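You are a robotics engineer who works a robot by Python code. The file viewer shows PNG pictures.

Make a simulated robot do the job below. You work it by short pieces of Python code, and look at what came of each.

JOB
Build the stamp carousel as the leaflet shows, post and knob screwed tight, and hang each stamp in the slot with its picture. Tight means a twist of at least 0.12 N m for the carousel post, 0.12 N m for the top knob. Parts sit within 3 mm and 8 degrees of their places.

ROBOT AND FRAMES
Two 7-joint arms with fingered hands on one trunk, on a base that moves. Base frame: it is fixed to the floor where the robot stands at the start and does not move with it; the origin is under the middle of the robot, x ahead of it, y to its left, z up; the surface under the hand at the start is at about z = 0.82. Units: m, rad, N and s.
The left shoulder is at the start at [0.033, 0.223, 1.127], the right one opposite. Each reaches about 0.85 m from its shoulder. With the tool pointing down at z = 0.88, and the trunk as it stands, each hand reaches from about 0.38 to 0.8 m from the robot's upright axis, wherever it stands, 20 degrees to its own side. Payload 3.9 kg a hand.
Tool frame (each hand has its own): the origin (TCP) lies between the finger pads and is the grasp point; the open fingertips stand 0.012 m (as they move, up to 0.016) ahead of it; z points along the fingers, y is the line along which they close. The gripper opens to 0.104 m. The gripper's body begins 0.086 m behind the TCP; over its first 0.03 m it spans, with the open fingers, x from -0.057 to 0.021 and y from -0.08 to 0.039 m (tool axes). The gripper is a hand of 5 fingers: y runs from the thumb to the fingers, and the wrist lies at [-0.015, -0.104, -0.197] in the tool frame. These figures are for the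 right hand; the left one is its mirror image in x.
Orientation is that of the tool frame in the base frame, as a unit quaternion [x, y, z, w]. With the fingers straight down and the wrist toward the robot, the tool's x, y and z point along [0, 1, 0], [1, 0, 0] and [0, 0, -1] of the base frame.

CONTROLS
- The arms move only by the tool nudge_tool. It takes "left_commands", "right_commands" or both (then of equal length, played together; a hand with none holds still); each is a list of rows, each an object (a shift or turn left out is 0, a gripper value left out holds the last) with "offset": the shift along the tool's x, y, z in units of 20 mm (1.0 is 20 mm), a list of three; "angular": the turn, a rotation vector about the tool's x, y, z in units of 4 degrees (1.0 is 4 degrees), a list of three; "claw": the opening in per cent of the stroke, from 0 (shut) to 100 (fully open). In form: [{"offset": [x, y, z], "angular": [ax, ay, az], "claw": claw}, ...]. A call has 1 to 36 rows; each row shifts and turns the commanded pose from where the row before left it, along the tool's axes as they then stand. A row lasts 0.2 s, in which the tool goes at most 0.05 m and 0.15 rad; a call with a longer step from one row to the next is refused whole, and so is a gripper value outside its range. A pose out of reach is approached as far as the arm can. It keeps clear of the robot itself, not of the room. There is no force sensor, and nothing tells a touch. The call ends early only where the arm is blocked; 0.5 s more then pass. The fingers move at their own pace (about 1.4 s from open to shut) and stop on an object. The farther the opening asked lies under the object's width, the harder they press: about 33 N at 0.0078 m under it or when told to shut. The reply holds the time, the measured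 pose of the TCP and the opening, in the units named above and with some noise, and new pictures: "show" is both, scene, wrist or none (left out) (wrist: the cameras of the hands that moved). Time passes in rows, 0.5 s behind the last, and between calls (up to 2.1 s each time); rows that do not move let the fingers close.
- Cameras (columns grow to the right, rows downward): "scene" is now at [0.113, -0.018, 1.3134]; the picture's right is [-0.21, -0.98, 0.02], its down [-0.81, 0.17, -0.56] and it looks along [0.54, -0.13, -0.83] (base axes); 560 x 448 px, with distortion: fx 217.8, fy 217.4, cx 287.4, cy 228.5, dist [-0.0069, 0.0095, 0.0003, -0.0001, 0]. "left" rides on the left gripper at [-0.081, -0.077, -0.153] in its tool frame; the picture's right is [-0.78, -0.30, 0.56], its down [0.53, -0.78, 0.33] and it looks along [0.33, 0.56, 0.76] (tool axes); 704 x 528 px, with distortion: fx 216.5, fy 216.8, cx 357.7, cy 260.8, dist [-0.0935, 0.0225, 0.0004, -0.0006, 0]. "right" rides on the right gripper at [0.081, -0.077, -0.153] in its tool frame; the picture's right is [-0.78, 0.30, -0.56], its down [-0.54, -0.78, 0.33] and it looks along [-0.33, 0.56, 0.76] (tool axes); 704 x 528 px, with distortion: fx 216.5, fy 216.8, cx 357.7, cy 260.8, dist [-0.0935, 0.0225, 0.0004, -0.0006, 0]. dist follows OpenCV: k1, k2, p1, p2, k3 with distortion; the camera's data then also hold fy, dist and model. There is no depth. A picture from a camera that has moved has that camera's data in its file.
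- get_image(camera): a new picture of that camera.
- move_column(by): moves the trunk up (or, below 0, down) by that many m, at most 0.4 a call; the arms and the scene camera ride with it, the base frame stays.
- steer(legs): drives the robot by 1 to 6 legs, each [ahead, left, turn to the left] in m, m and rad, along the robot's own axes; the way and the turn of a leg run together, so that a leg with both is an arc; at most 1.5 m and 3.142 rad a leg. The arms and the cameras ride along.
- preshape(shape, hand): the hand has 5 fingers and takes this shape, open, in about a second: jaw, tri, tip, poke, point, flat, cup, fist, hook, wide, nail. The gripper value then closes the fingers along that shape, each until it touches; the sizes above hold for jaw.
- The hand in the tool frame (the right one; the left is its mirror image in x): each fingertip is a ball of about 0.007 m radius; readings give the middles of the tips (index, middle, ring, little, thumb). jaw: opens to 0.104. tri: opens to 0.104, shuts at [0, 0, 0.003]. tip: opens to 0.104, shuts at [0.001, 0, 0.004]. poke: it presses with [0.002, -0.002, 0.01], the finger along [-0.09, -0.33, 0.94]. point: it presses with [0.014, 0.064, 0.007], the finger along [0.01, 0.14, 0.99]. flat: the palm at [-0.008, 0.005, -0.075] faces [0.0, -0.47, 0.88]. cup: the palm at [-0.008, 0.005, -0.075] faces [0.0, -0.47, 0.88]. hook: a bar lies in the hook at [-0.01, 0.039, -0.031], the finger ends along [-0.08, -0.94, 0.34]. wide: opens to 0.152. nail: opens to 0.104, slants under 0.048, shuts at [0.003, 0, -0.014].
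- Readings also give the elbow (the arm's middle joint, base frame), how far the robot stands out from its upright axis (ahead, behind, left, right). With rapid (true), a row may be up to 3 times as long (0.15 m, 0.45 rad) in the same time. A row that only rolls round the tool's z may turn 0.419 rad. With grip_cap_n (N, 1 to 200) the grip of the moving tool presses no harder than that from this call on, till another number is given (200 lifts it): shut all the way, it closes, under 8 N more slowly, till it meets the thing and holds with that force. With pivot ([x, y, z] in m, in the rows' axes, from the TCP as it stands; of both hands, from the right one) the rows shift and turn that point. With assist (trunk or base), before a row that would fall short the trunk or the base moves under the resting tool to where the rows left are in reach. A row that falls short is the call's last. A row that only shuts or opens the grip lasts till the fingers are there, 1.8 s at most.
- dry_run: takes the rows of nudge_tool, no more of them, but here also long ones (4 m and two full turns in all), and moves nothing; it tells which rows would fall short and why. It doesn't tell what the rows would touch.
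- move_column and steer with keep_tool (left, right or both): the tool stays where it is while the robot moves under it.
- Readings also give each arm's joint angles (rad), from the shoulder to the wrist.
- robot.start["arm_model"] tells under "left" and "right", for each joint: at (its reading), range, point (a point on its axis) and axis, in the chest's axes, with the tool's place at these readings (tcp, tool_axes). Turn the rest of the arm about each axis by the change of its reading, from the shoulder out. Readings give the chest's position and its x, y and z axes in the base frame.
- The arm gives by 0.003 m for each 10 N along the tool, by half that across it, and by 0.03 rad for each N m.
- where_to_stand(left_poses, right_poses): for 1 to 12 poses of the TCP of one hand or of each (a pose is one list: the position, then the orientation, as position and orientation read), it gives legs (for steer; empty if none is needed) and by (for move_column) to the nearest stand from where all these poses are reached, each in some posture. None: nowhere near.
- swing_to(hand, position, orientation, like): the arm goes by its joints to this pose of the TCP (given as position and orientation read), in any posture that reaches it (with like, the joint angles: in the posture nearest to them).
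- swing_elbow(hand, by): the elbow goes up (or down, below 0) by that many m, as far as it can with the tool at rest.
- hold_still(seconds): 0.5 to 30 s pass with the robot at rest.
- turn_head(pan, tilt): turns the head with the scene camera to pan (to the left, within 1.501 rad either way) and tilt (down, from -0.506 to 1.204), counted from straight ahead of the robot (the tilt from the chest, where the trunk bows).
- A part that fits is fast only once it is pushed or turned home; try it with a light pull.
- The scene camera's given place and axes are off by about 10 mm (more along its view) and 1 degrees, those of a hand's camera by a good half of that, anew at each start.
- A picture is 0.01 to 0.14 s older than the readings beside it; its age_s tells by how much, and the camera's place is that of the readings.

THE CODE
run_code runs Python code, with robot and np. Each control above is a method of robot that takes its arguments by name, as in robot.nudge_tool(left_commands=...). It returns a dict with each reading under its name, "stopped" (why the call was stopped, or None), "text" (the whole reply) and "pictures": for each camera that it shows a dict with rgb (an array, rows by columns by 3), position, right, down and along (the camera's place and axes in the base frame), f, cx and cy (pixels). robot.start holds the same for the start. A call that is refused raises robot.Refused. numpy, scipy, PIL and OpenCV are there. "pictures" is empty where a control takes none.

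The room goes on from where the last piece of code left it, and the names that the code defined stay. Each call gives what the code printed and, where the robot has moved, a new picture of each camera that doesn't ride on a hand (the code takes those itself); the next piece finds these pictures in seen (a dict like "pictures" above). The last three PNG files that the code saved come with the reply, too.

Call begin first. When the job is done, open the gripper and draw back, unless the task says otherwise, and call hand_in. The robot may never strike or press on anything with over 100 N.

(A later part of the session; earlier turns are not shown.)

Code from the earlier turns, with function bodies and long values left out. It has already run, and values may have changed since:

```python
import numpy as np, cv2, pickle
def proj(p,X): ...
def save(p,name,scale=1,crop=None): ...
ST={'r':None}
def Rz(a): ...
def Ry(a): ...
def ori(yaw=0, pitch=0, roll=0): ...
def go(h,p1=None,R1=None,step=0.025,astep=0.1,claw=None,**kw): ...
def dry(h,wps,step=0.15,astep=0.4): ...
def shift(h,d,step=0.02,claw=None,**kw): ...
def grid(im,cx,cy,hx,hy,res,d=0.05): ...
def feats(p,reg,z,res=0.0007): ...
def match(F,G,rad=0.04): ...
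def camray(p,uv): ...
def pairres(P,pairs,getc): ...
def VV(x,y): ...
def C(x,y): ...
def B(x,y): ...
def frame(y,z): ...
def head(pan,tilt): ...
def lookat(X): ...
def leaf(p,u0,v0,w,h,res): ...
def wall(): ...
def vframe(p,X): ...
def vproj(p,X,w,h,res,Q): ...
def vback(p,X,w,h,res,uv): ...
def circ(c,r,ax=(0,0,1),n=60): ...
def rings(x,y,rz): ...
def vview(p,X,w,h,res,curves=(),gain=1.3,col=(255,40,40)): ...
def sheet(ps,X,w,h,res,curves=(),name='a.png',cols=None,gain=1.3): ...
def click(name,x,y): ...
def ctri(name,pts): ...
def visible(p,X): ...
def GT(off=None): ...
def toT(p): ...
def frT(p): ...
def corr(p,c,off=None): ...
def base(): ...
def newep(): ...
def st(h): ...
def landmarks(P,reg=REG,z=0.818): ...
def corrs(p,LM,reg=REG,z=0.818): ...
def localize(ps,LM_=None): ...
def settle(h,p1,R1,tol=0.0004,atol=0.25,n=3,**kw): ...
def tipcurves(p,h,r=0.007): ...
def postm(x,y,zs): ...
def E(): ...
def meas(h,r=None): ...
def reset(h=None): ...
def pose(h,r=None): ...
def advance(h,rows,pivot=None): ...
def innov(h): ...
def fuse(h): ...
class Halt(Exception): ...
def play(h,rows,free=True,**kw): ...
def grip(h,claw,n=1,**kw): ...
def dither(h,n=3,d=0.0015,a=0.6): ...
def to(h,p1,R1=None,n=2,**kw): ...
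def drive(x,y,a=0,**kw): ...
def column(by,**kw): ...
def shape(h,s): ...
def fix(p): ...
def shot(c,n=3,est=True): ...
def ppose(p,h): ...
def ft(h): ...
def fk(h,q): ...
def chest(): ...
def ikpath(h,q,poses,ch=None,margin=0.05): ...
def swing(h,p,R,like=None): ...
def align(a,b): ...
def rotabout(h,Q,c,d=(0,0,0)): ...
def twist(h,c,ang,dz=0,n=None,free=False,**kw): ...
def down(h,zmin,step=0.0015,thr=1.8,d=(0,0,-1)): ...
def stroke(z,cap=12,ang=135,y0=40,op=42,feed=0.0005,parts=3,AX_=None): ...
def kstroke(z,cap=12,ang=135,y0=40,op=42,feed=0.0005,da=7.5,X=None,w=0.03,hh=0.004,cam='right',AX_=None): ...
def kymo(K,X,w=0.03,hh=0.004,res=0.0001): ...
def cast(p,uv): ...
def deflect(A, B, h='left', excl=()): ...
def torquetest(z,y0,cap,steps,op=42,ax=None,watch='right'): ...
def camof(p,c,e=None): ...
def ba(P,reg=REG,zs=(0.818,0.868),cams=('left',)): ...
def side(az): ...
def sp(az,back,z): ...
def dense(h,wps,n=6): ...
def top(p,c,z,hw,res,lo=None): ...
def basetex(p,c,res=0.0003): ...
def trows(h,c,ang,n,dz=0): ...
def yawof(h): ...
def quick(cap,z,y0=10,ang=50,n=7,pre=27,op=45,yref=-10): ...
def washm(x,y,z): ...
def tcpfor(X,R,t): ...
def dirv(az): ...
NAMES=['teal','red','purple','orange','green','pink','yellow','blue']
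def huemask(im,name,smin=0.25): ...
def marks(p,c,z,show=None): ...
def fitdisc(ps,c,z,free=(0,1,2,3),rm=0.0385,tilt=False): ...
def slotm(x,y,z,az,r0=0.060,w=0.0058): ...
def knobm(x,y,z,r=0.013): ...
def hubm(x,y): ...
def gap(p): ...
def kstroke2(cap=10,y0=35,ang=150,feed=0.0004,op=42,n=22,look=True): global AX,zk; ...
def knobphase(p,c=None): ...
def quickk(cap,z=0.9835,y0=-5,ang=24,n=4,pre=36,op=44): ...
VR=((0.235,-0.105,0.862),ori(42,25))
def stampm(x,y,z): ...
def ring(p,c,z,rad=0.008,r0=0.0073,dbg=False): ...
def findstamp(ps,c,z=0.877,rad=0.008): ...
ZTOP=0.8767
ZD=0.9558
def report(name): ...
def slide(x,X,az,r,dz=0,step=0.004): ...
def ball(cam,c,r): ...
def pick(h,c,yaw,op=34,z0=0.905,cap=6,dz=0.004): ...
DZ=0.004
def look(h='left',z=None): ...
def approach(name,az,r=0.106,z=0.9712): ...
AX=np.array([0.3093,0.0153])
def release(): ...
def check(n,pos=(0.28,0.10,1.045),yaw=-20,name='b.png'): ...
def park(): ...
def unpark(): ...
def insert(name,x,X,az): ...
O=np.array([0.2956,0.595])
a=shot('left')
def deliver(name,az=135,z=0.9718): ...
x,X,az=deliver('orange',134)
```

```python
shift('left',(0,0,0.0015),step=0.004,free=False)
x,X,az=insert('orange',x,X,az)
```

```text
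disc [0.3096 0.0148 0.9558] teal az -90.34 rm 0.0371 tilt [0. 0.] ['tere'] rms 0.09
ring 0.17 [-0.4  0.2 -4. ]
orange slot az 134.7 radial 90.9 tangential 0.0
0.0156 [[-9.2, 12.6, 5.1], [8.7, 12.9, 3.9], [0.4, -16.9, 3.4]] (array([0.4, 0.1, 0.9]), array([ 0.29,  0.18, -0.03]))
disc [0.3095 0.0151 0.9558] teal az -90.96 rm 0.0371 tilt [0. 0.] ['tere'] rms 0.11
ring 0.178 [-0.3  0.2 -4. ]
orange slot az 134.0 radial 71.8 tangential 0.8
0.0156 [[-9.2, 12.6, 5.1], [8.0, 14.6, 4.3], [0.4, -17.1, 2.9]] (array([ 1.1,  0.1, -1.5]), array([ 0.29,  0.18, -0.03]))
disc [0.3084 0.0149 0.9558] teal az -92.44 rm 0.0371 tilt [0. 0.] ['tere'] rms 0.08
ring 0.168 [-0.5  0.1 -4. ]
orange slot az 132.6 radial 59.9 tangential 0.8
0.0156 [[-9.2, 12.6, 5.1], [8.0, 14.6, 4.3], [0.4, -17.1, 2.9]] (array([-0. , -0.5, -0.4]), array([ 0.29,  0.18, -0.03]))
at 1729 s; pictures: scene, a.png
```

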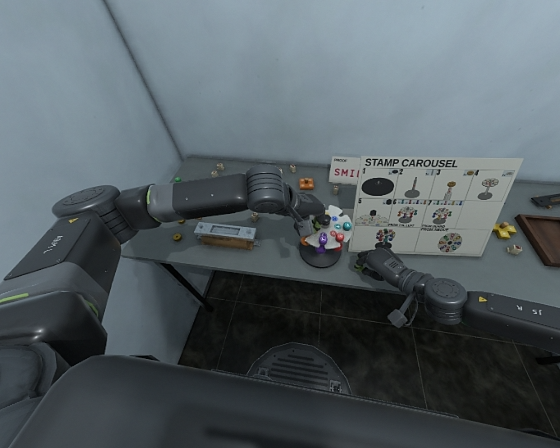

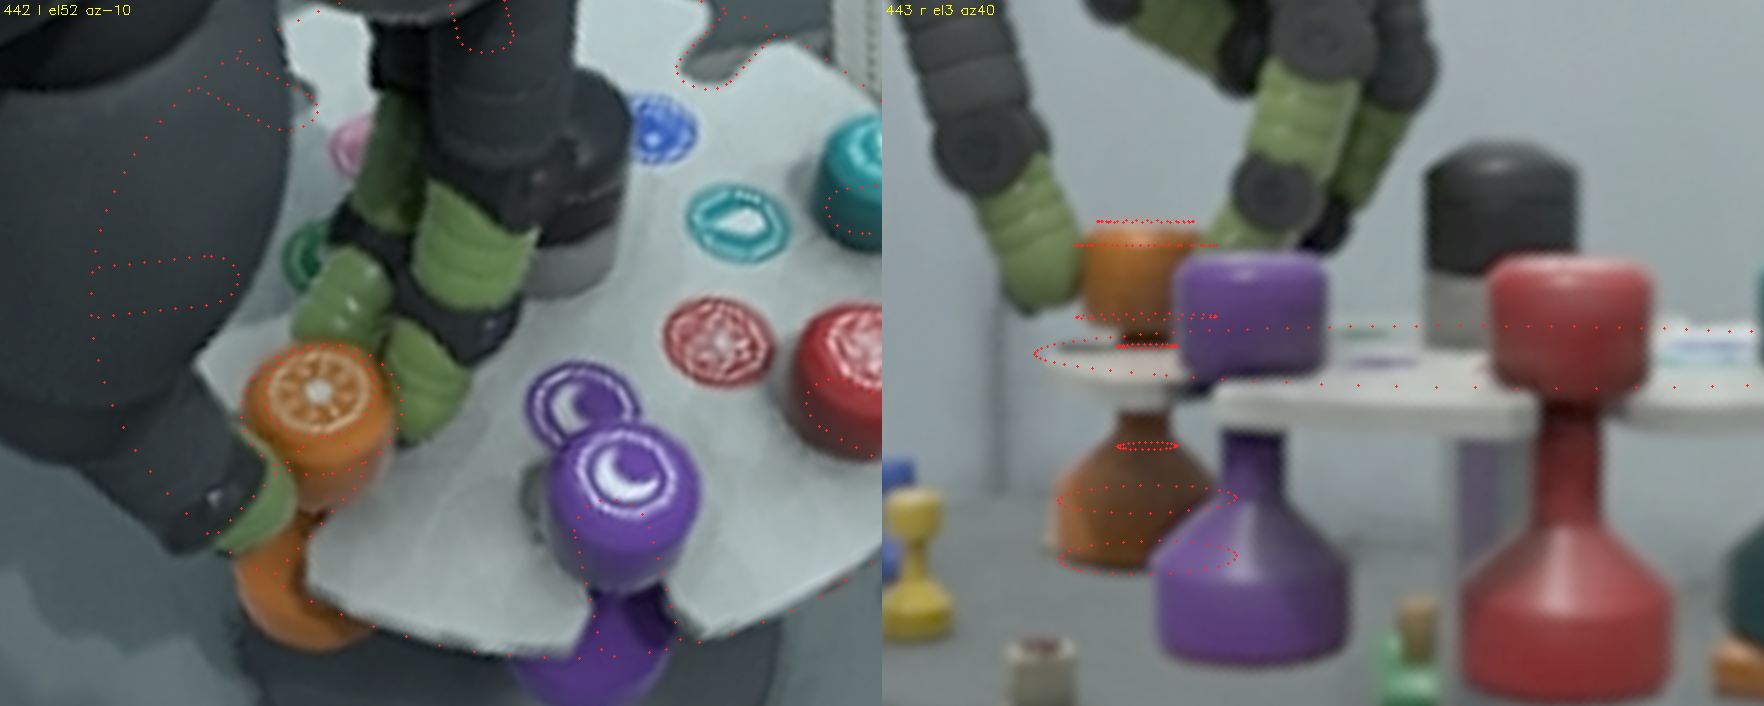

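```python
shift('left',0.0005*dirv(az)+[0,0,-0.001],step=0.004,free=False)
twist('left',AX,48); print(innov('left')); x,X,az=report('orange')
```

```text
(array([-0.4, -0.9, -0.9]), array([-0.09,  0.06,  0.21]))
disc [0.3084 0.0167 0.9558] teal az -43.81 rm 0.0371 tilt [0. 0.] ['tere'] rms 0.02
ring 0.13 [-0.3  0.8 -4. ]
orange slot az 181.2 radial 59.2 tangential 2.4
0.0151 [[-9.2, 12.6, 5.1], [9.3, 12.6, 2.3], [-0.1, -17.8, 3.0]] (array([-0.4, -0.9, -0.9]), array([-0.09,  0.06,  0.21]))
at 1732 s; pictures: scene, a.png
```

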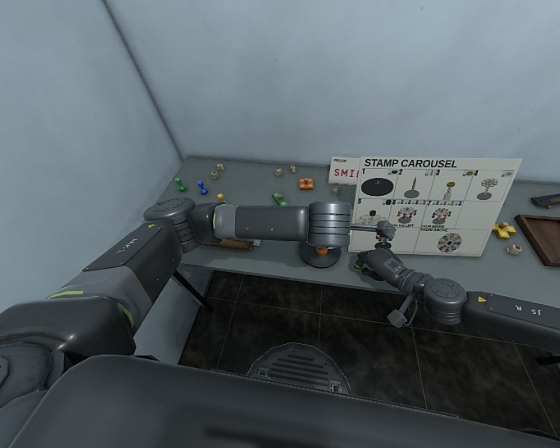

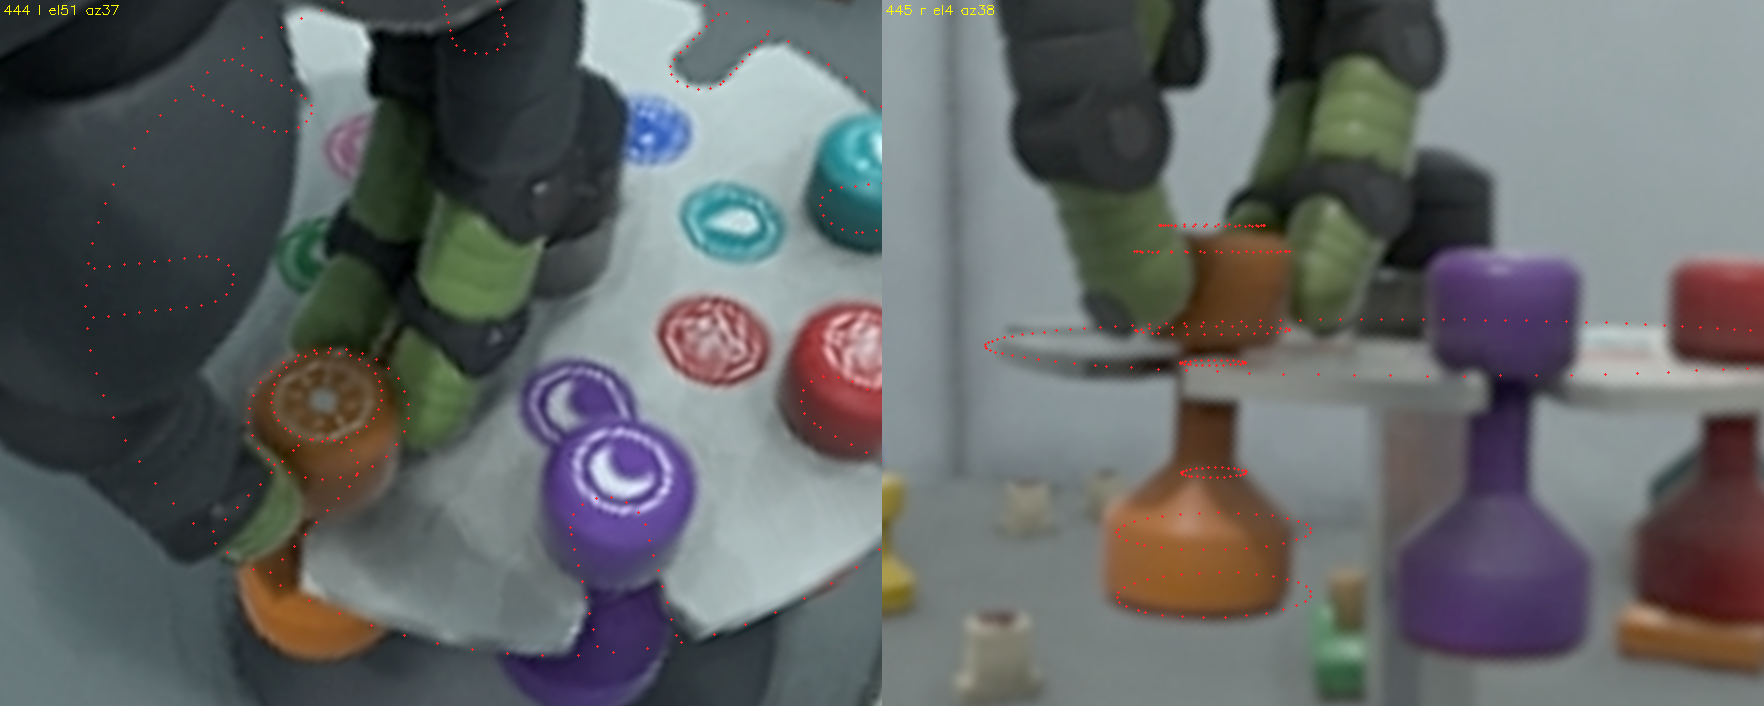

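```python
shift('left',-0.0012*dirv(az+90)+[0,0,-0.0012],step=0.004,free=False); x,X,az=report('orange')
release(); x=check(4)
```

```text
disc [0.3076 0.0164 0.9558] teal az -43.45 rm 0.0371 tilt [0. 0.] ['tere'] rms 0.05
ring 0.131 [-0.4  0.7 -4. ]
orange slot az 181.6 radial 58.5 tangential 0.5
0.0151 [[-9.2, 12.6, 5.1], [9.3, 12.6, 2.3], [-0.1, -17.8, 3.0]] (array([ 0.2, -1. ,  0.2]), array([-0.19,  0.13,  0.05]))
0.0279 [[-8.2, 20.4, 4.0], [8.9, 19.8, 3.4], [0.6, -22.0, 3.0]] (array([-0.3, -1.6, -1.6]), array([-0.19,  0.13,  0.05]))
disc [0.3087 0.0156 0.9558] teal az -44.53 rm 0.0371 tilt [0. 0.] ['terepugrpiye'] rms 0.29
teal az 315.5 radial 61.1 tang -1.1 score 0.09
red az 270.5 radial 59.6 tang -1.4 score 0.06
purple az 225.5 radial 60.2 tang -1.1 score 0.12
orange az 180.5 radial 60.9 tang 1.1 score 0.16
at 1739 s; pictures: scene, a.png, b.png
```

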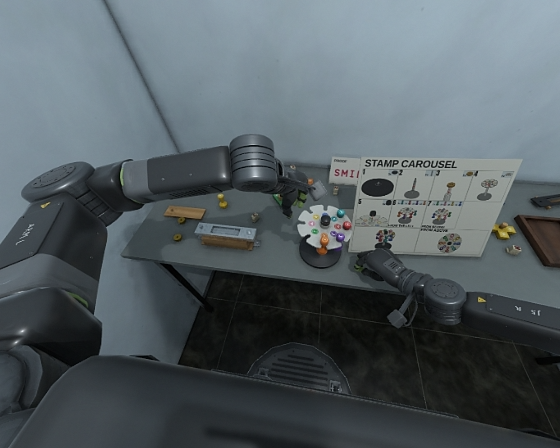

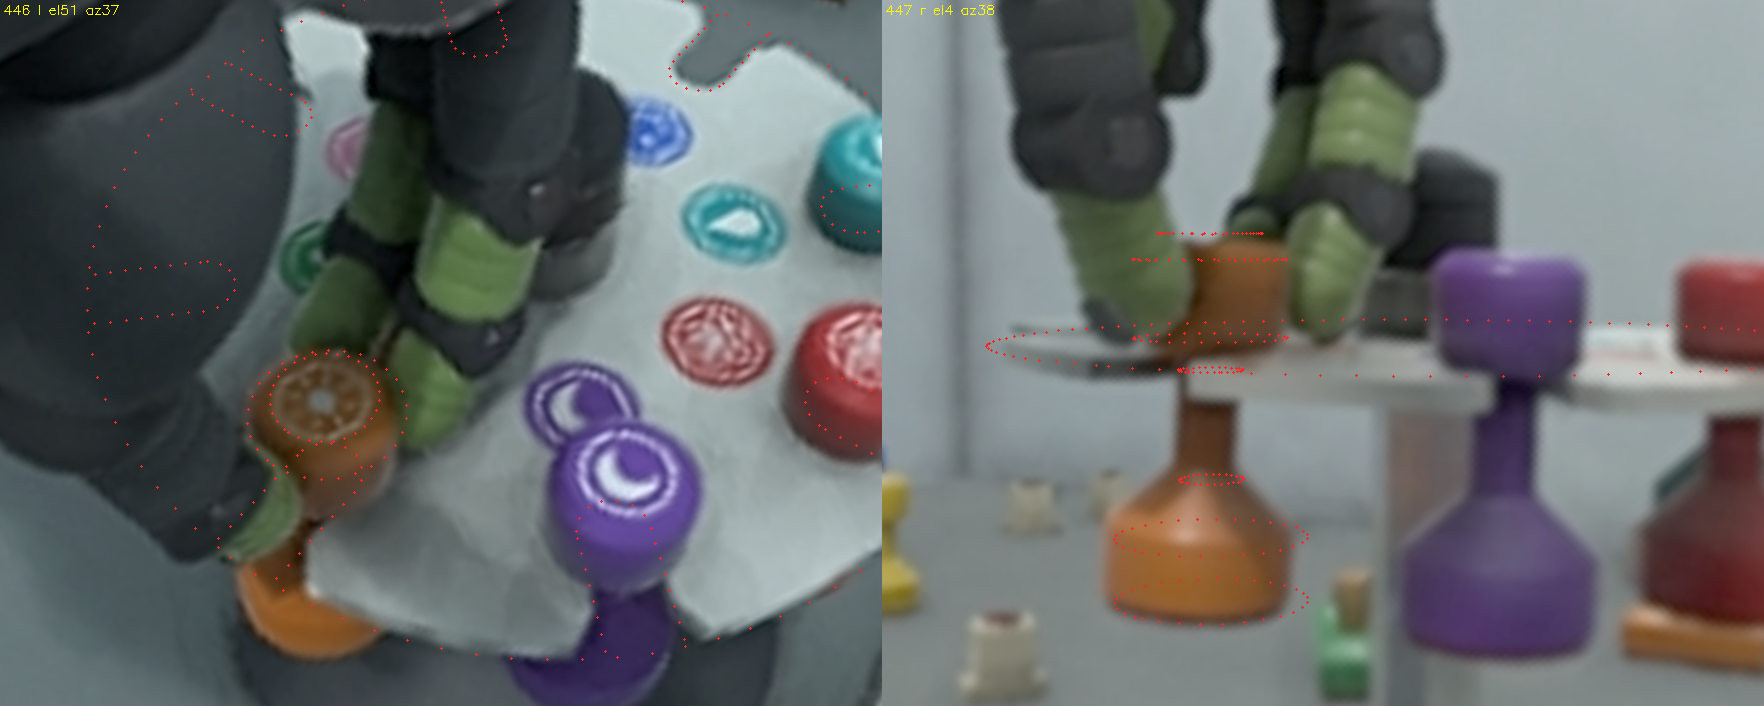

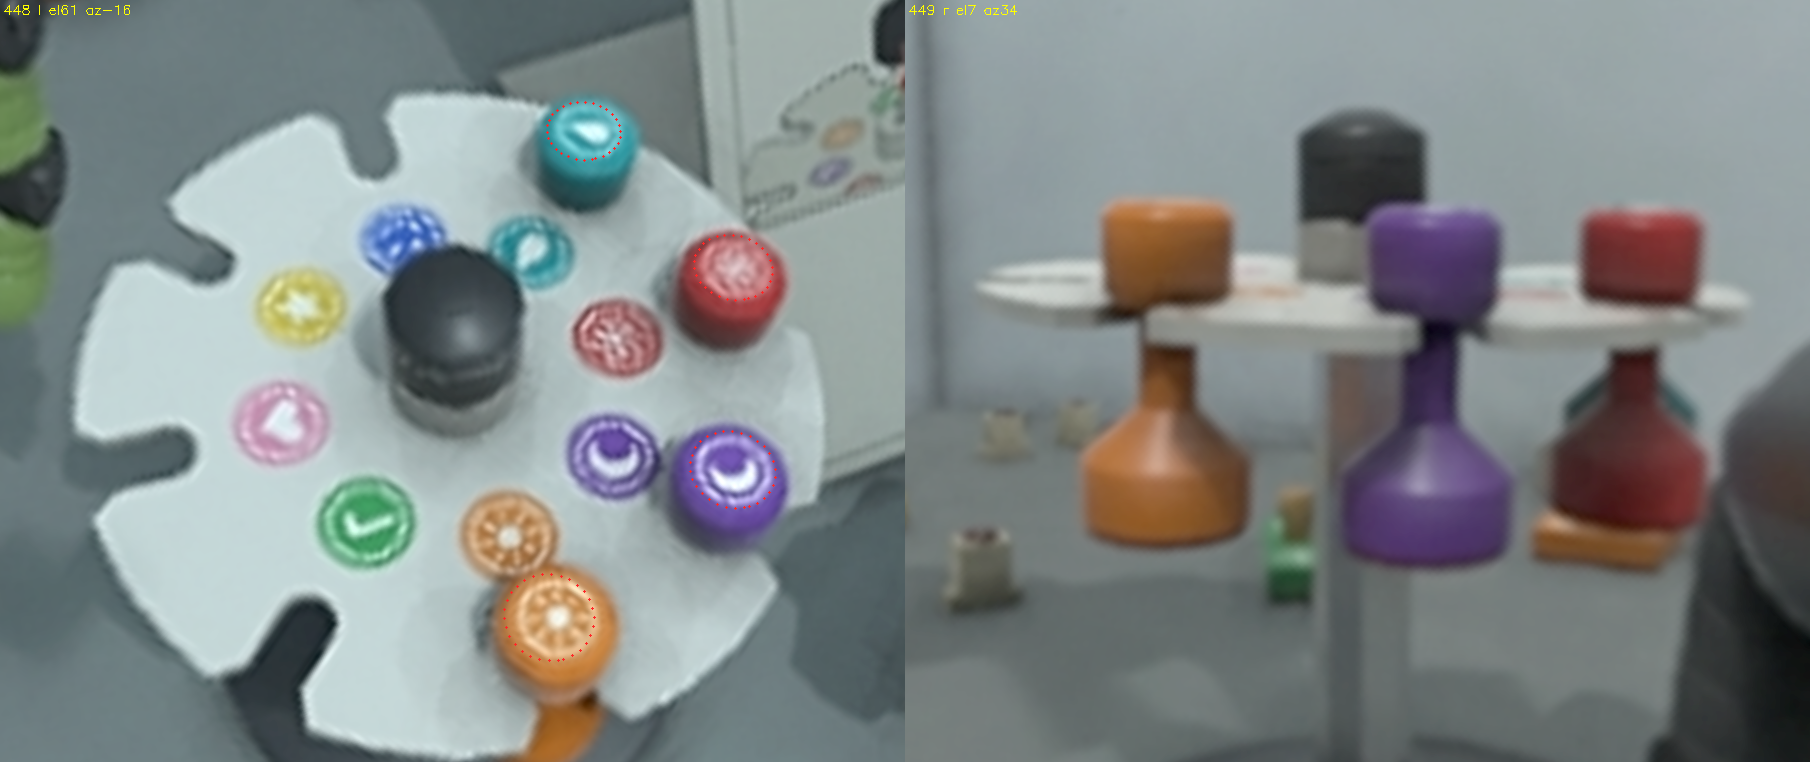

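```python
park(); drive(-0.05,0.07,0)
G=np.array([0.5242,0.6047])
print(dry('left',[((0.48,0.40,1.0),ori(5)),((0.51,0.57,0.95),ori(20)),(np.r_[G,0.872],ori(20))]))
go('left',(0.48,0.40,1.0),ori(5),step=0.025,claw=34); print(wall())
go('left',(0.51,0.57,0.95),ori(20),step=0.02); print(wall()); st('left')
a=shot('left'); X=findstamp([a],G,ZTOP,0.012)
sheet([a],X-[0,0,0.02],0.2,0.14,0.0002,stampm(*X),name='b.png')
```

```text
base [-0.0474  0.0697 -0.0362] out [0.49, 0.325, 0.479, 0.59]
every row is in reach
left fingertips at the last pose, as now bent (base frame): [[0.718, 0.388, 0.868], [0.718, 0.405, 0.868], [0.691, 0.421, 0.927], [0.69, 0.432, 0.934], [0.676, 0.396, 0.869]]
0.645
0.647
left p [0.5106 0.5713 0.9499] y [ 0.9409  0.3386 -0.0008] z [-0.0005 -0.001  -1.    ] w 0.0351 
  q [1.171, 1.131, -1.297, 1.326, 1.037, -0.901, 0.684] elbow [0.1091 0.5825 1.1931]
rings [([0.5263, 0.6035], 0.094)]
at 1752 s; pictures: scene, b.png
```

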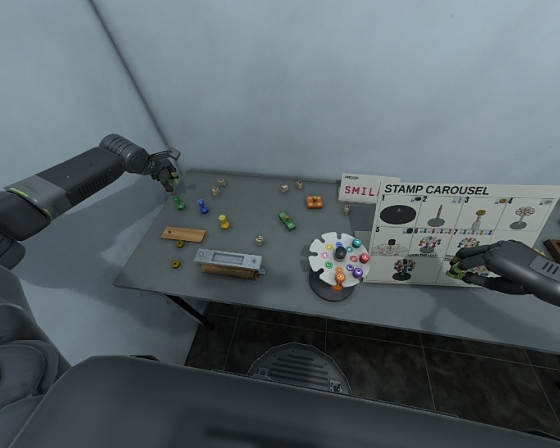

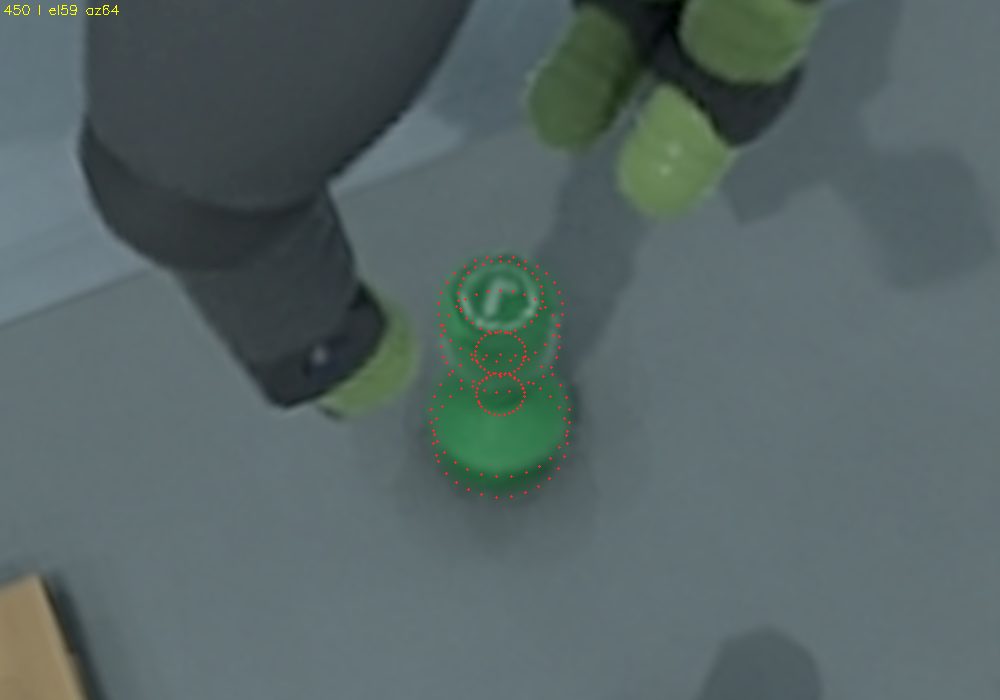

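```python
pick('left',X,20); print(wall())
x,X,az=deliver('green',135.5,z=0.9725)
```

```text
rings [([0.5251, 0.604], 0.123)]
rings [([0.5259, 0.6048], 0.141)]
innov (array([-0.2, -0.4,  0.4]), array([ 0.1 ,  0.21, -0.06]))
0.0169 [[-8.4, 15.1, 3.4], [9.4, 14.0, 4.6], [-0.5, -15.6, 1.9]] (array([-0.4, -0. ,  0.7]), array([ 0.05,  0.1 , -0.06]))
0.0169 [[-8.4, 15.1, 3.4], [7.6, 13.2, 4.0], [-0.2, -16.7, 2.9]] (array([-1.2, -0.2,  0.3]), array([ 0.09,  0.18, -0.05]))
in hand [-0.3  1.7 -4. ] 0.117
0.667
base [-0.1508  0.0407 -0.0935] out [0.62, 0.327, 0.594, 0.588]
wall 0.649
wall 0.573
0.0148 [[-8.9, 13.8, 4.0], [9.8, 12.4, 4.2], [0.4, -16.6, 3.0]] (array([ 0.1, -0.3, -0.1]), array([0.03, 0.02, 0.01]))
Traceback (most recent call last):
  File "code130", line 2, in <module>
    x,X,az=deliver('green',135.5,z=0.9725)
           ~~~~~~~^^^^^^^^^^^^^^^^^^^^^^^^
  File "code125", line 7, in deliver
    if np.linalg.norm(pose('right')[0]-VR[0])>0.02: lookat((0.35,0.1,0.85)); unpark()
                                                    ~~~~~~^^^^^^^^^^^^^^^^^
ValueError: matmul: Input operand 1 has a mismatch in its core dimension 0, with gufunc signature (n?,k),(k,m?)->(n?,m?) (size 3 is different from 2)
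at 1775 s; pictures: scene, c.png
```

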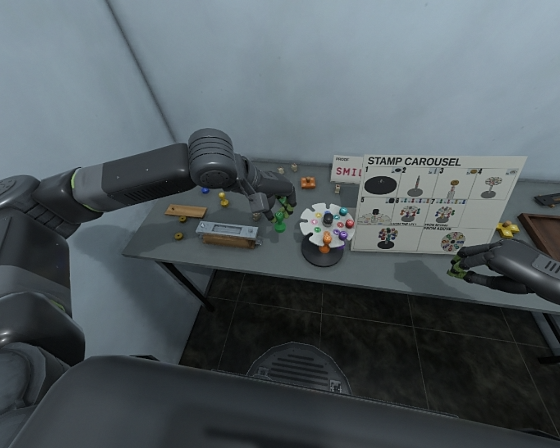

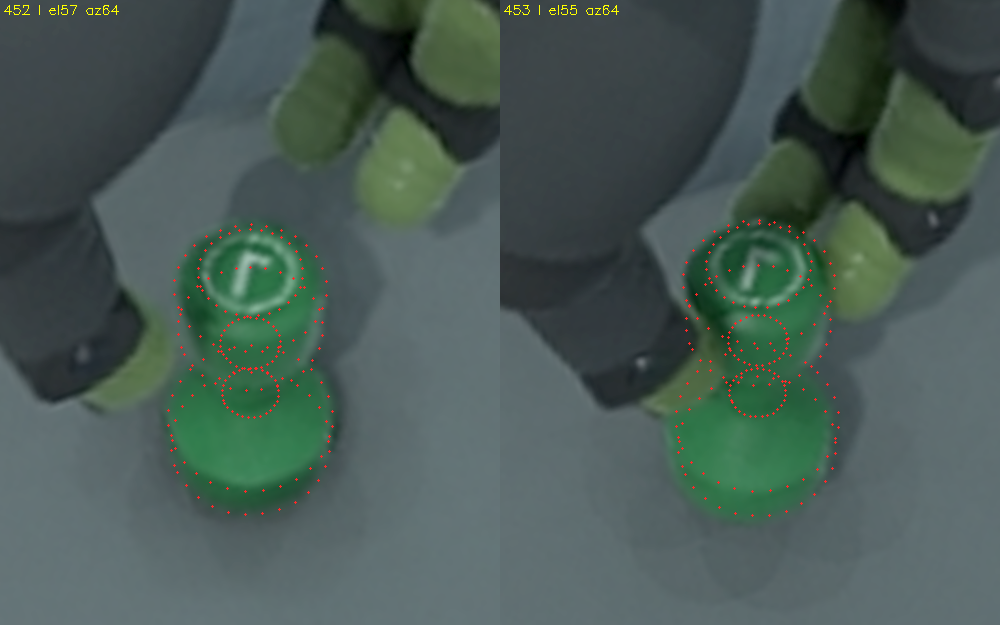

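```python
import types,dis
def names(co):
    s={i.argval for i in dis.get_instructions(co) if i.opname=='LOAD_GLOBAL'}
    for c in co.co_consts:
        if isinstance(c,types.CodeType): s|=names(c)
    return s
F={k:v for k,v in list(globals().items()) if isinstance(v,types.FunctionType) and v.__globals__ is globals()}
for n in ['G','O','S','RED','DZ','R','c','s','a','b','d','r','l','p','x','X','P','f','v','n','zp','tips','wps','az','F','s2','r1','r2','a0','sc','R_']:
    print(n,[k for k,v in F.items() if n in names(v.__code__)])
dis.dis(lookat)
```

```text
G ['lookat', '_column']
O []
S []
RED []
DZ ['look']
R []
c []
s []
a []
b []
d []
r []
l []
p []
x []
X []
P []
f []
v []
n []
zp []
tips ['tipcurves']
wps []
az []
F []
s2 []
r1 []
r2 []
a0 []
sc []
R_ []
 28           RESUME                   0

 29           LOAD_GLOBAL              1 (base + NULL)
              CALL                     0
              STORE_FAST               1 (b)
              LOAD_GLOBAL              2 (G)
              LOAD_GLOBAL              4 (np)
              LOAD_ATTR                7 (array + NULL|self)
              LOAD_GLOBAL              8 (ST)
              LOAD_CONST               1 ('r')
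              BINARY_SUBSCR
              LOAD_CONST               2 ('chest position')
              BINARY_SUBSCR
              CALL                     1
              BINARY_OP                4 (@)
              LOAD_GLOBAL              4 (np)
              LOAD_ATTR                7 (array + NULL|self)
              BUILD_LIST               0
              LOAD_CONST               3 ((0, 0, 0.19))
              LIST_EXTEND              1
              CALL                     1
              BINARY_OP                0 (+)
              LOAD_GLOBAL             11 (Rz + NULL)
              LOAD_FAST                1 (b)
              LOAD_CONST               4 (2)
              BINARY_SUBSCR
              CALL                     1
              LOAD_GLOBAL              4 (np)
              LOAD_ATTR                7 (array + NULL|self)
              BUILD_LIST               0
              LOAD_CONST               5 ((0.1, 0, 0))
              LIST_EXTEND              1
              CALL                     1
              BINARY_OP                4 (@)
              BINARY_OP                0 (+)
              STORE_FAST               2 (c)

 30           LOAD_GLOBAL             11 (Rz + NULL)
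              LOAD_FAST                1 (b)
              LOAD_CONST               4 (2)
              BINARY_SUBSCR
              UNARY_NEGATIVE
              CALL                     1
              LOAD_GLOBAL              4 (np)
              LOAD_ATTR                7 (array + NULL|self)
              LOAD_FAST                0 (X)
              CALL                     1
              LOAD_FAST                2 (c)
              BINARY_OP               10 (-)
              BINARY_OP                4 (@)
              STORE_FAST               3 (d)

 31           LOAD_GLOBAL              4 (np)
              LOAD_ATTR               13 (arcsin + NULL|self)
              LOAD_GLOBAL              8 (ST)
              LOAD_CONST               1 ('r')
              BINARY_SUBSCR
              LOAD_CONST               6 ('chest axes')
              BINARY_SUBSCR
              LOAD_CONST               7 (0)
              BINARY_SUBSCR
              LOAD_CONST               4 (2)
              BINARY_SUBSCR
              UNARY_NEGATIVE
              CALL                     1
              STORE_FAST               4 (bow)

 32           LOAD_GLOBAL             15 (head + NULL)
              LOAD_GLOBAL             17 (float + NULL)
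              LOAD_GLOBAL              4 (np)
              LOAD_ATTR               19 (clip + NULL|self)
              LOAD_GLOBAL              4 (np)
              LOAD_ATTR               21 (arctan2 + NULL|self)
              LOAD_FAST                3 (d)
              LOAD_CONST               8 (1)
              BINARY_SUBSCR
              LOAD_FAST                3 (d)
              LOAD_CONST               7 (0)
              BINARY_SUBSCR
              CALL                     2
              LOAD_CONST               9 (-1.5)
              LOAD_CONST              10 (1.5)
              CALL                     3
              CALL                     1
              LOAD_GLOBAL             17 (float + NULL)
              LOAD_GLOBAL              4 (np)
              LOAD_ATTR               19 (clip + NULL|self)
              LOAD_GLOBAL              4 (np)
              LOAD_ATTR               21 (arctan2 + NULL|self)
              LOAD_FAST                3 (d)
              LOAD_CONST               4 (2)
              BINARY_SUBSCR
              UNARY_NEGATIVE
              LOAD_GLOBAL              4 (np)
              LOAD_ATTR               23 (hypot + NULL|self)
              LOAD_FAST                3 (d)
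              LOAD_CONST               7 (0)
              BINARY_SUBSCR
              LOAD_FAST                3 (d)
              LOAD_CONST               8 (1)
              BINARY_SUBSCR
              CALL                     2
              CALL                     2
              LOAD_FAST                4 (bow)
              BINARY_OP               10 (-)
              LOAD_CONST              11 (-0.5)
              LOAD_CONST              12 (1.2)
              CALL                     3
              CALL                     1
              CALL                     2
              POP_TOP
              RETURN_CONST             0 (None)
at 1775 s; pictures: none, as the robot has not moved
```

```python
G=Rz(19.5); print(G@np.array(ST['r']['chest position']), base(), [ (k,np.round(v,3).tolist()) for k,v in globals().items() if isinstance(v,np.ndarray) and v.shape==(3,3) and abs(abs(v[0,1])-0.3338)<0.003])
lookat((0.35,0.1,0.85)); unpark()
approach('green',135.5,z=0.9725); x,X,az=report('green')
```

```text
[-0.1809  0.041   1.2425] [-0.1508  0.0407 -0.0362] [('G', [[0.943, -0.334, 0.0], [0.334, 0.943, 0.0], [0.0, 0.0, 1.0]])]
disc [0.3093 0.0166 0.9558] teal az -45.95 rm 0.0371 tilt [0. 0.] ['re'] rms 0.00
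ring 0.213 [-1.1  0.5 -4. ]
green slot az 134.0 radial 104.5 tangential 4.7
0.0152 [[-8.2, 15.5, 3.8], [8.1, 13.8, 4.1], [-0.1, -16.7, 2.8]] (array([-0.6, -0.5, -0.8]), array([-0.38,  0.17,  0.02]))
at 1791 s; pictures: scene, a.png
```

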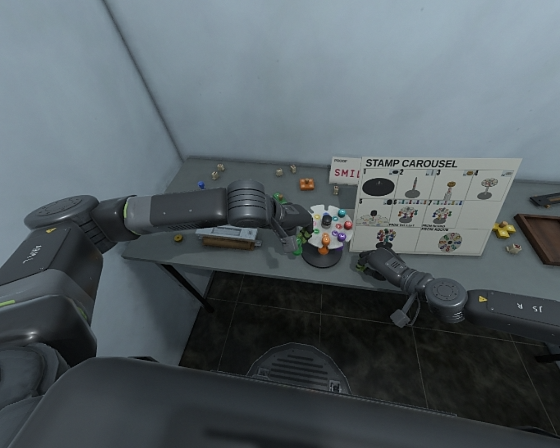

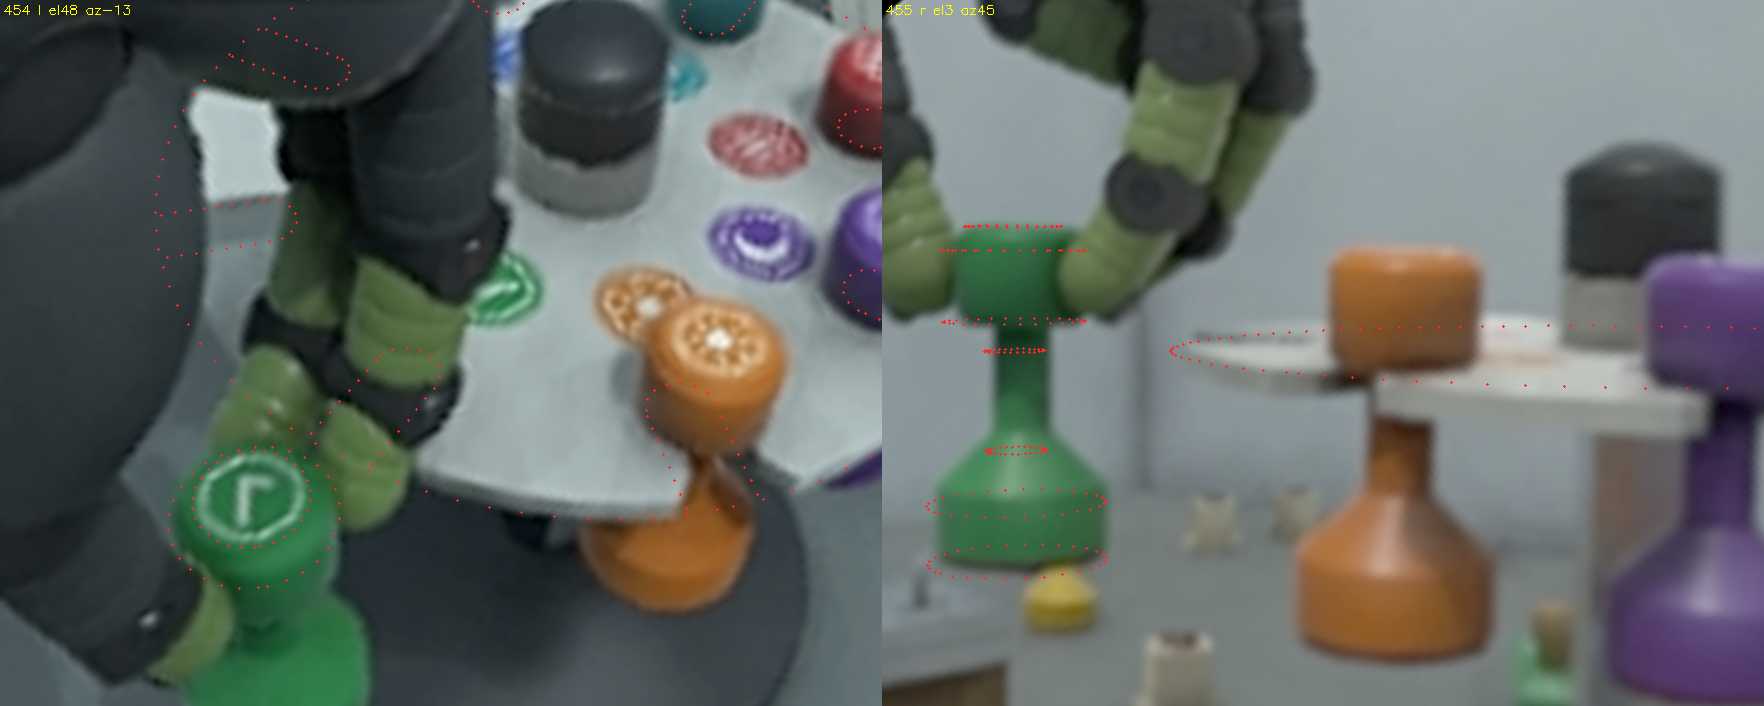

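```python
from scipy.ndimage import map_coordinates
from scipy.optimize import minimize
def markscore(a,c,z):
    t=np.linspace(0,2*np.pi,48,endpoint=False); U=np.c_[np.cos(t),np.sin(t),0*t]
    def smp(r):
        uv=np.array(proj(a,np.r_[c,z]+r*U)); uv=uv if uv.shape[-1]==2 else uv.T
        return np.stack([map_coordinates(a['rgb'][...,k].astype(float),[uv[:,1],uv[:,0]],order=1) for k in range(3)],1)
    i=smp(0.0080); o=smp(0.0108)
    return np.mean(np.clip(o.min(1)-i.min(1),-20,70))
def fit2(a,az0,c0=None,which=None):
    c0=np.array(AX if c0 is None else c0); obs=[]
    for k in (which if which is not None else range(8)):
        c=c0+0.0371*dirv(az0-45*k)[:2]
        g=[(markscore(a,c+[dx,dy],ZD),dx,dy) for dx in np.arange(-0.004,0.0041,0.001) for dy in np.arange(-0.004,0.0041,0.001)]
        s,dx,dy=max(g); r=minimize(lambda u:-markscore(a,c+u/1000,ZD),[dx*1000,dy*1000],method='Nelder-Mead',options=dict(xatol=0.03,fatol=0.01,initial_simplex=np.array([[0,0],[.5,0],[0,.5]])+[dx*1000,dy*1000]))
        obs.append((k,c+r.x/1000,-r.fun))
    return obs
a=shot('left')
for k,c,s in fit2(a,-44.5): print(NAMES[k],c.round(4),round(s,1),((c-AX-0.0371*dirv(-44.5-45*k)[:2])*1000).round(1))
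d=X[:2]-AX; print(d@dirv(135.5)[:2],d@dirv(225.5)[:2])
```

```text
teal [ 0.3348 -0.0101] 23.2 [-0.9  0.6]
red [ 0.3088 -0.0206] 59.5 [-0.9  1.2]
purple [ 0.2828 -0.0103] 43.0 [-0.5  0.9]
orange [0.2732 0.0152] 43.2 [1.  0.2]
green [0.2836 0.0398] 33.8 [ 0.8 -1.5]
pink [0.3029 0.0541] 5.1 [-6.1  1.7]
yellow [0.3374 0.0419] 7.5 [2.1 0.2]
blue [0.3564 0.0041] 27.4 [ 10.  -11.5]
0.1054907376663637 0.0010708284428897468
at 1791 s; pictures: none, as the robot has not moved
```

```python
from scipy.optimize import least_squares
def markfit(a,c,z,rad=0.003):
    g=[(markscore(a,c+[dx,dy],z),dx,dy) for dx in np.arange(-rad,rad+1e-4,0.001) for dy in np.arange(-rad,rad+1e-4,0.001)]
    s,dx,dy=max(g); r=minimize(lambda u:-markscore(a,c+u/1000,z),[dx*1000,dy*1000],method='Nelder-Mead',options=dict(xatol=0.03,fatol=0.01,initial_simplex=np.array([[0,0],[.5,0],[0,.5]])+[dx*1000,dy*1000]))
    return c+r.x/1000,-r.fun
def report(name,tilt=1.8):
    k0=NAMES.index(name); a=shot('left'); b=shot('right'); p,R=pose('left')
    X,s=ring(a,p+R@np.array([0,0.001,0]),p[2]+DZ,0.003)
    az0=np.degrees(np.arctan2(*(X[:2]-AX)[::-1]))%360; load=az0+22.5*(k0+1); obs=[]
    for j in (2,3):
        z=ZD-0.0371*np.radians(tilt)*np.cos(np.radians(az0+45*j-load))
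        c,sc=markfit(a,AX+0.0371*dirv(az0+45*j)[:2],z); obs.append((j,c,sc))
    f=lambda u: np.r_[np.concatenate([(u[:2]+37.1*dirv(u[2]+45*j)[:2]-c*1000)/0.3 for j,c,_ in obs]),(u[:2]-AX*1000)/1.2]
    u=least_squares(f,np.r_[AX*1000,az0]).x; az=u[2]; x=np.r_[u[:2]/1000,ZD,np.radians(az+45*k0)]; d=X-x[:3]
    print(name,'centre',x[:2].round(4),'slot az %.1f'%(az%360),'radial %.1f tangential %.1f'%(d@dirv(az)*1000,d@dirv(az+90)*1000),'scores',[round(o[2]) for o in obs],round(s,2),'in hand',(R.T@(X-p)*1000).round(1)[:2],'innov',innov('left')[0])
    c=(X+x[:3])/2; c[2]=0.955
    save(np.hstack([vview(a,c,0.15,0.12,0.00017,slotm(*x[:3],np.degrees(x[3]))+stampm(*X)[:1],1.2),vview(b,c,0.15,0.12,0.00017,stampm(*X)+[circ(x[:3],0.078,n=200)],1.5)]),'a.png')
    return x,X,az
x,X,az=report('green')
slide(x,X,az,0.090); x,X,az=report('green')
```

```text
green centre [0.3097 0.0157] slot az 135.5 radial 105.5 tangential 1.6 scores [43, 59] 0.21 in hand [-1.1  0.5] innov [-0.6 -0.5 -0.8]
green centre [0.309  0.0158] slot az 135.0 radial 89.5 tangential 0.3 scores [45, 55] 0.22 in hand [-1.   0.5] innov [-0.5 -0.3  0.7]
at 1792 s; pictures: scene, a.png
```

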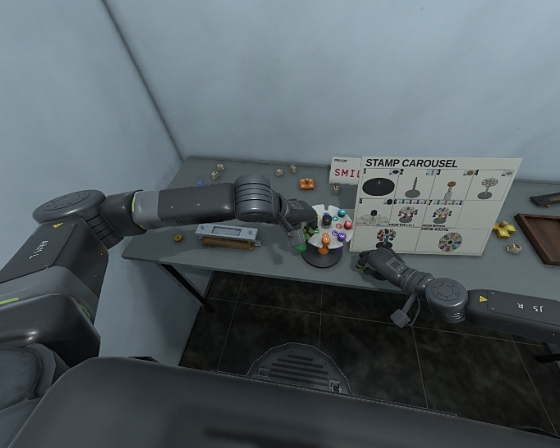

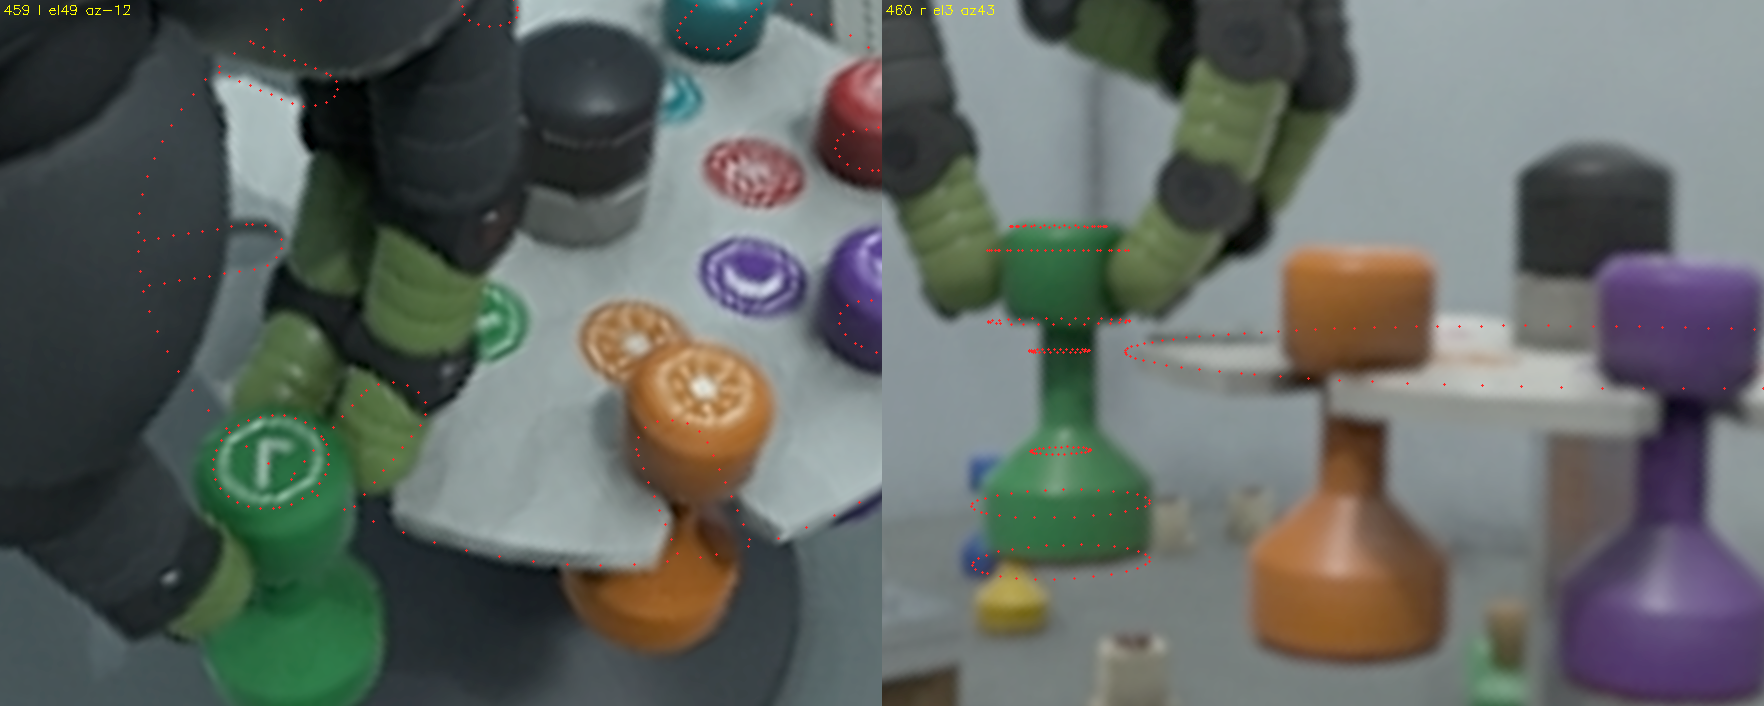

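```python
slide(x,X,az,0.072); x,X,az=report('green')
slide(x,X,az,0.0605); x,X,az=report('green')
if abs((X-x[:3])@dirv(az)-0.0603)<0.002:
    twist('left',AX,181.5-az); x,X,az=report('green')
```

```text
green centre [0.3086 0.0162] slot az 134.3 radial 71.4 tangential 1.0 scores [46, 57] 0.21 in hand [-1.1  0.5] innov [ 1.6 -0.6  0. ]
green centre [0.3095 0.0162] slot az 133.7 radial 61.1 tangential 1.3 scores [47, 60] 0.21 in hand [-1.1  0.5] innov [1.7 0.1 1.2]
green centre [0.3089 0.0173] slot az 180.5 radial 61.4 tangential 3.8 scores [50, 62] 0.14 in hand [-1.4  0.4] innov [-0.  -1.7 -0.1]
at 1797 s; pictures: scene, a.png
```

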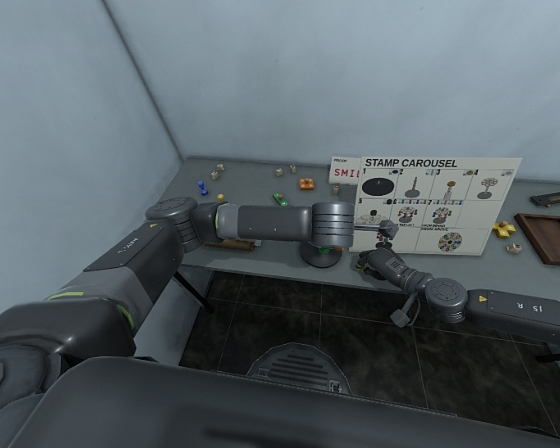

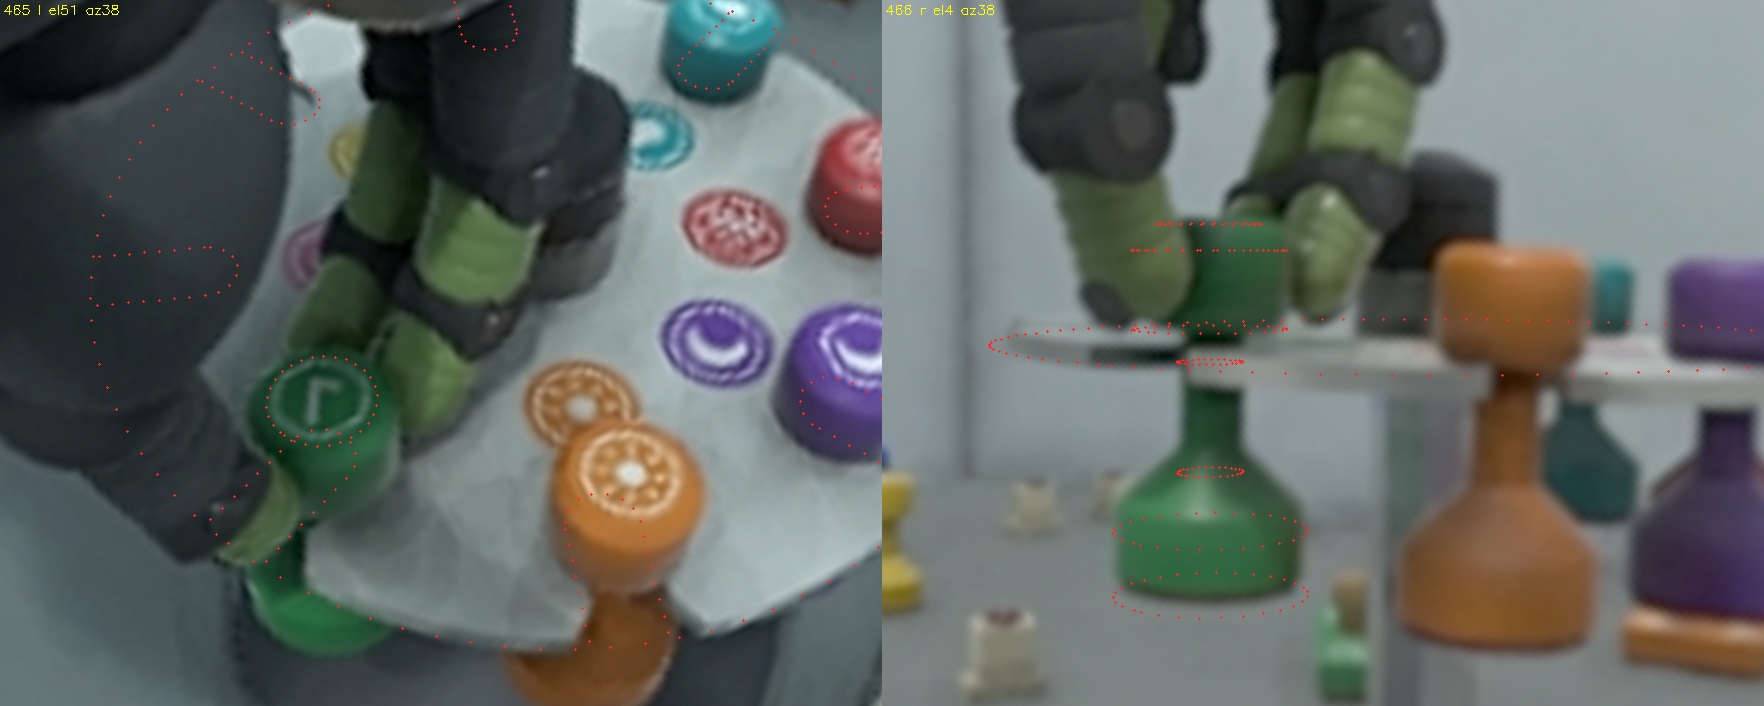

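```python
shift('left',-0.0013*dirv(az)-0.001*dirv(az+90)+[0,0,-0.002],step=0.004,free=False); x,X,az=report('green')
release(); x=check(5)
```

```text
green centre [0.3087 0.0165] slot az 180.9 radial 59.4 tangential 1.6 scores [48, 61] 0.13 in hand [-1.4  0.8] innov [ 0.5 -0.6 -0.2]
0.0273 [[-9.3, 20.4, 4.6], [7.6, 21.0, 4.4], [0.4, -20.8, 3.2]] (array([ 0.4, -0.8, -0.1]), array([-0.35,  0.09, -0.25]))
disc [0.3101 0.0144 0.9558] teal az 0.30 rm 0.0371 tilt [0. 0.] ['puorpiyebl'] rms 0.20
teal az 0.3 radial 62.2 tang -0.9 score 0.10
red az 315.3 radial 60.8 tang -0.2 score 0.11
purple az 270.3 radial 59.7 tang -1.2 score 0.07
orange az 225.3 radial 61.2 tang 0.0 score 0.12
green az 180.3 radial 60.0 tang 1.5 score 0.19
at 1803 s; pictures: scene, a.png, b.png
```

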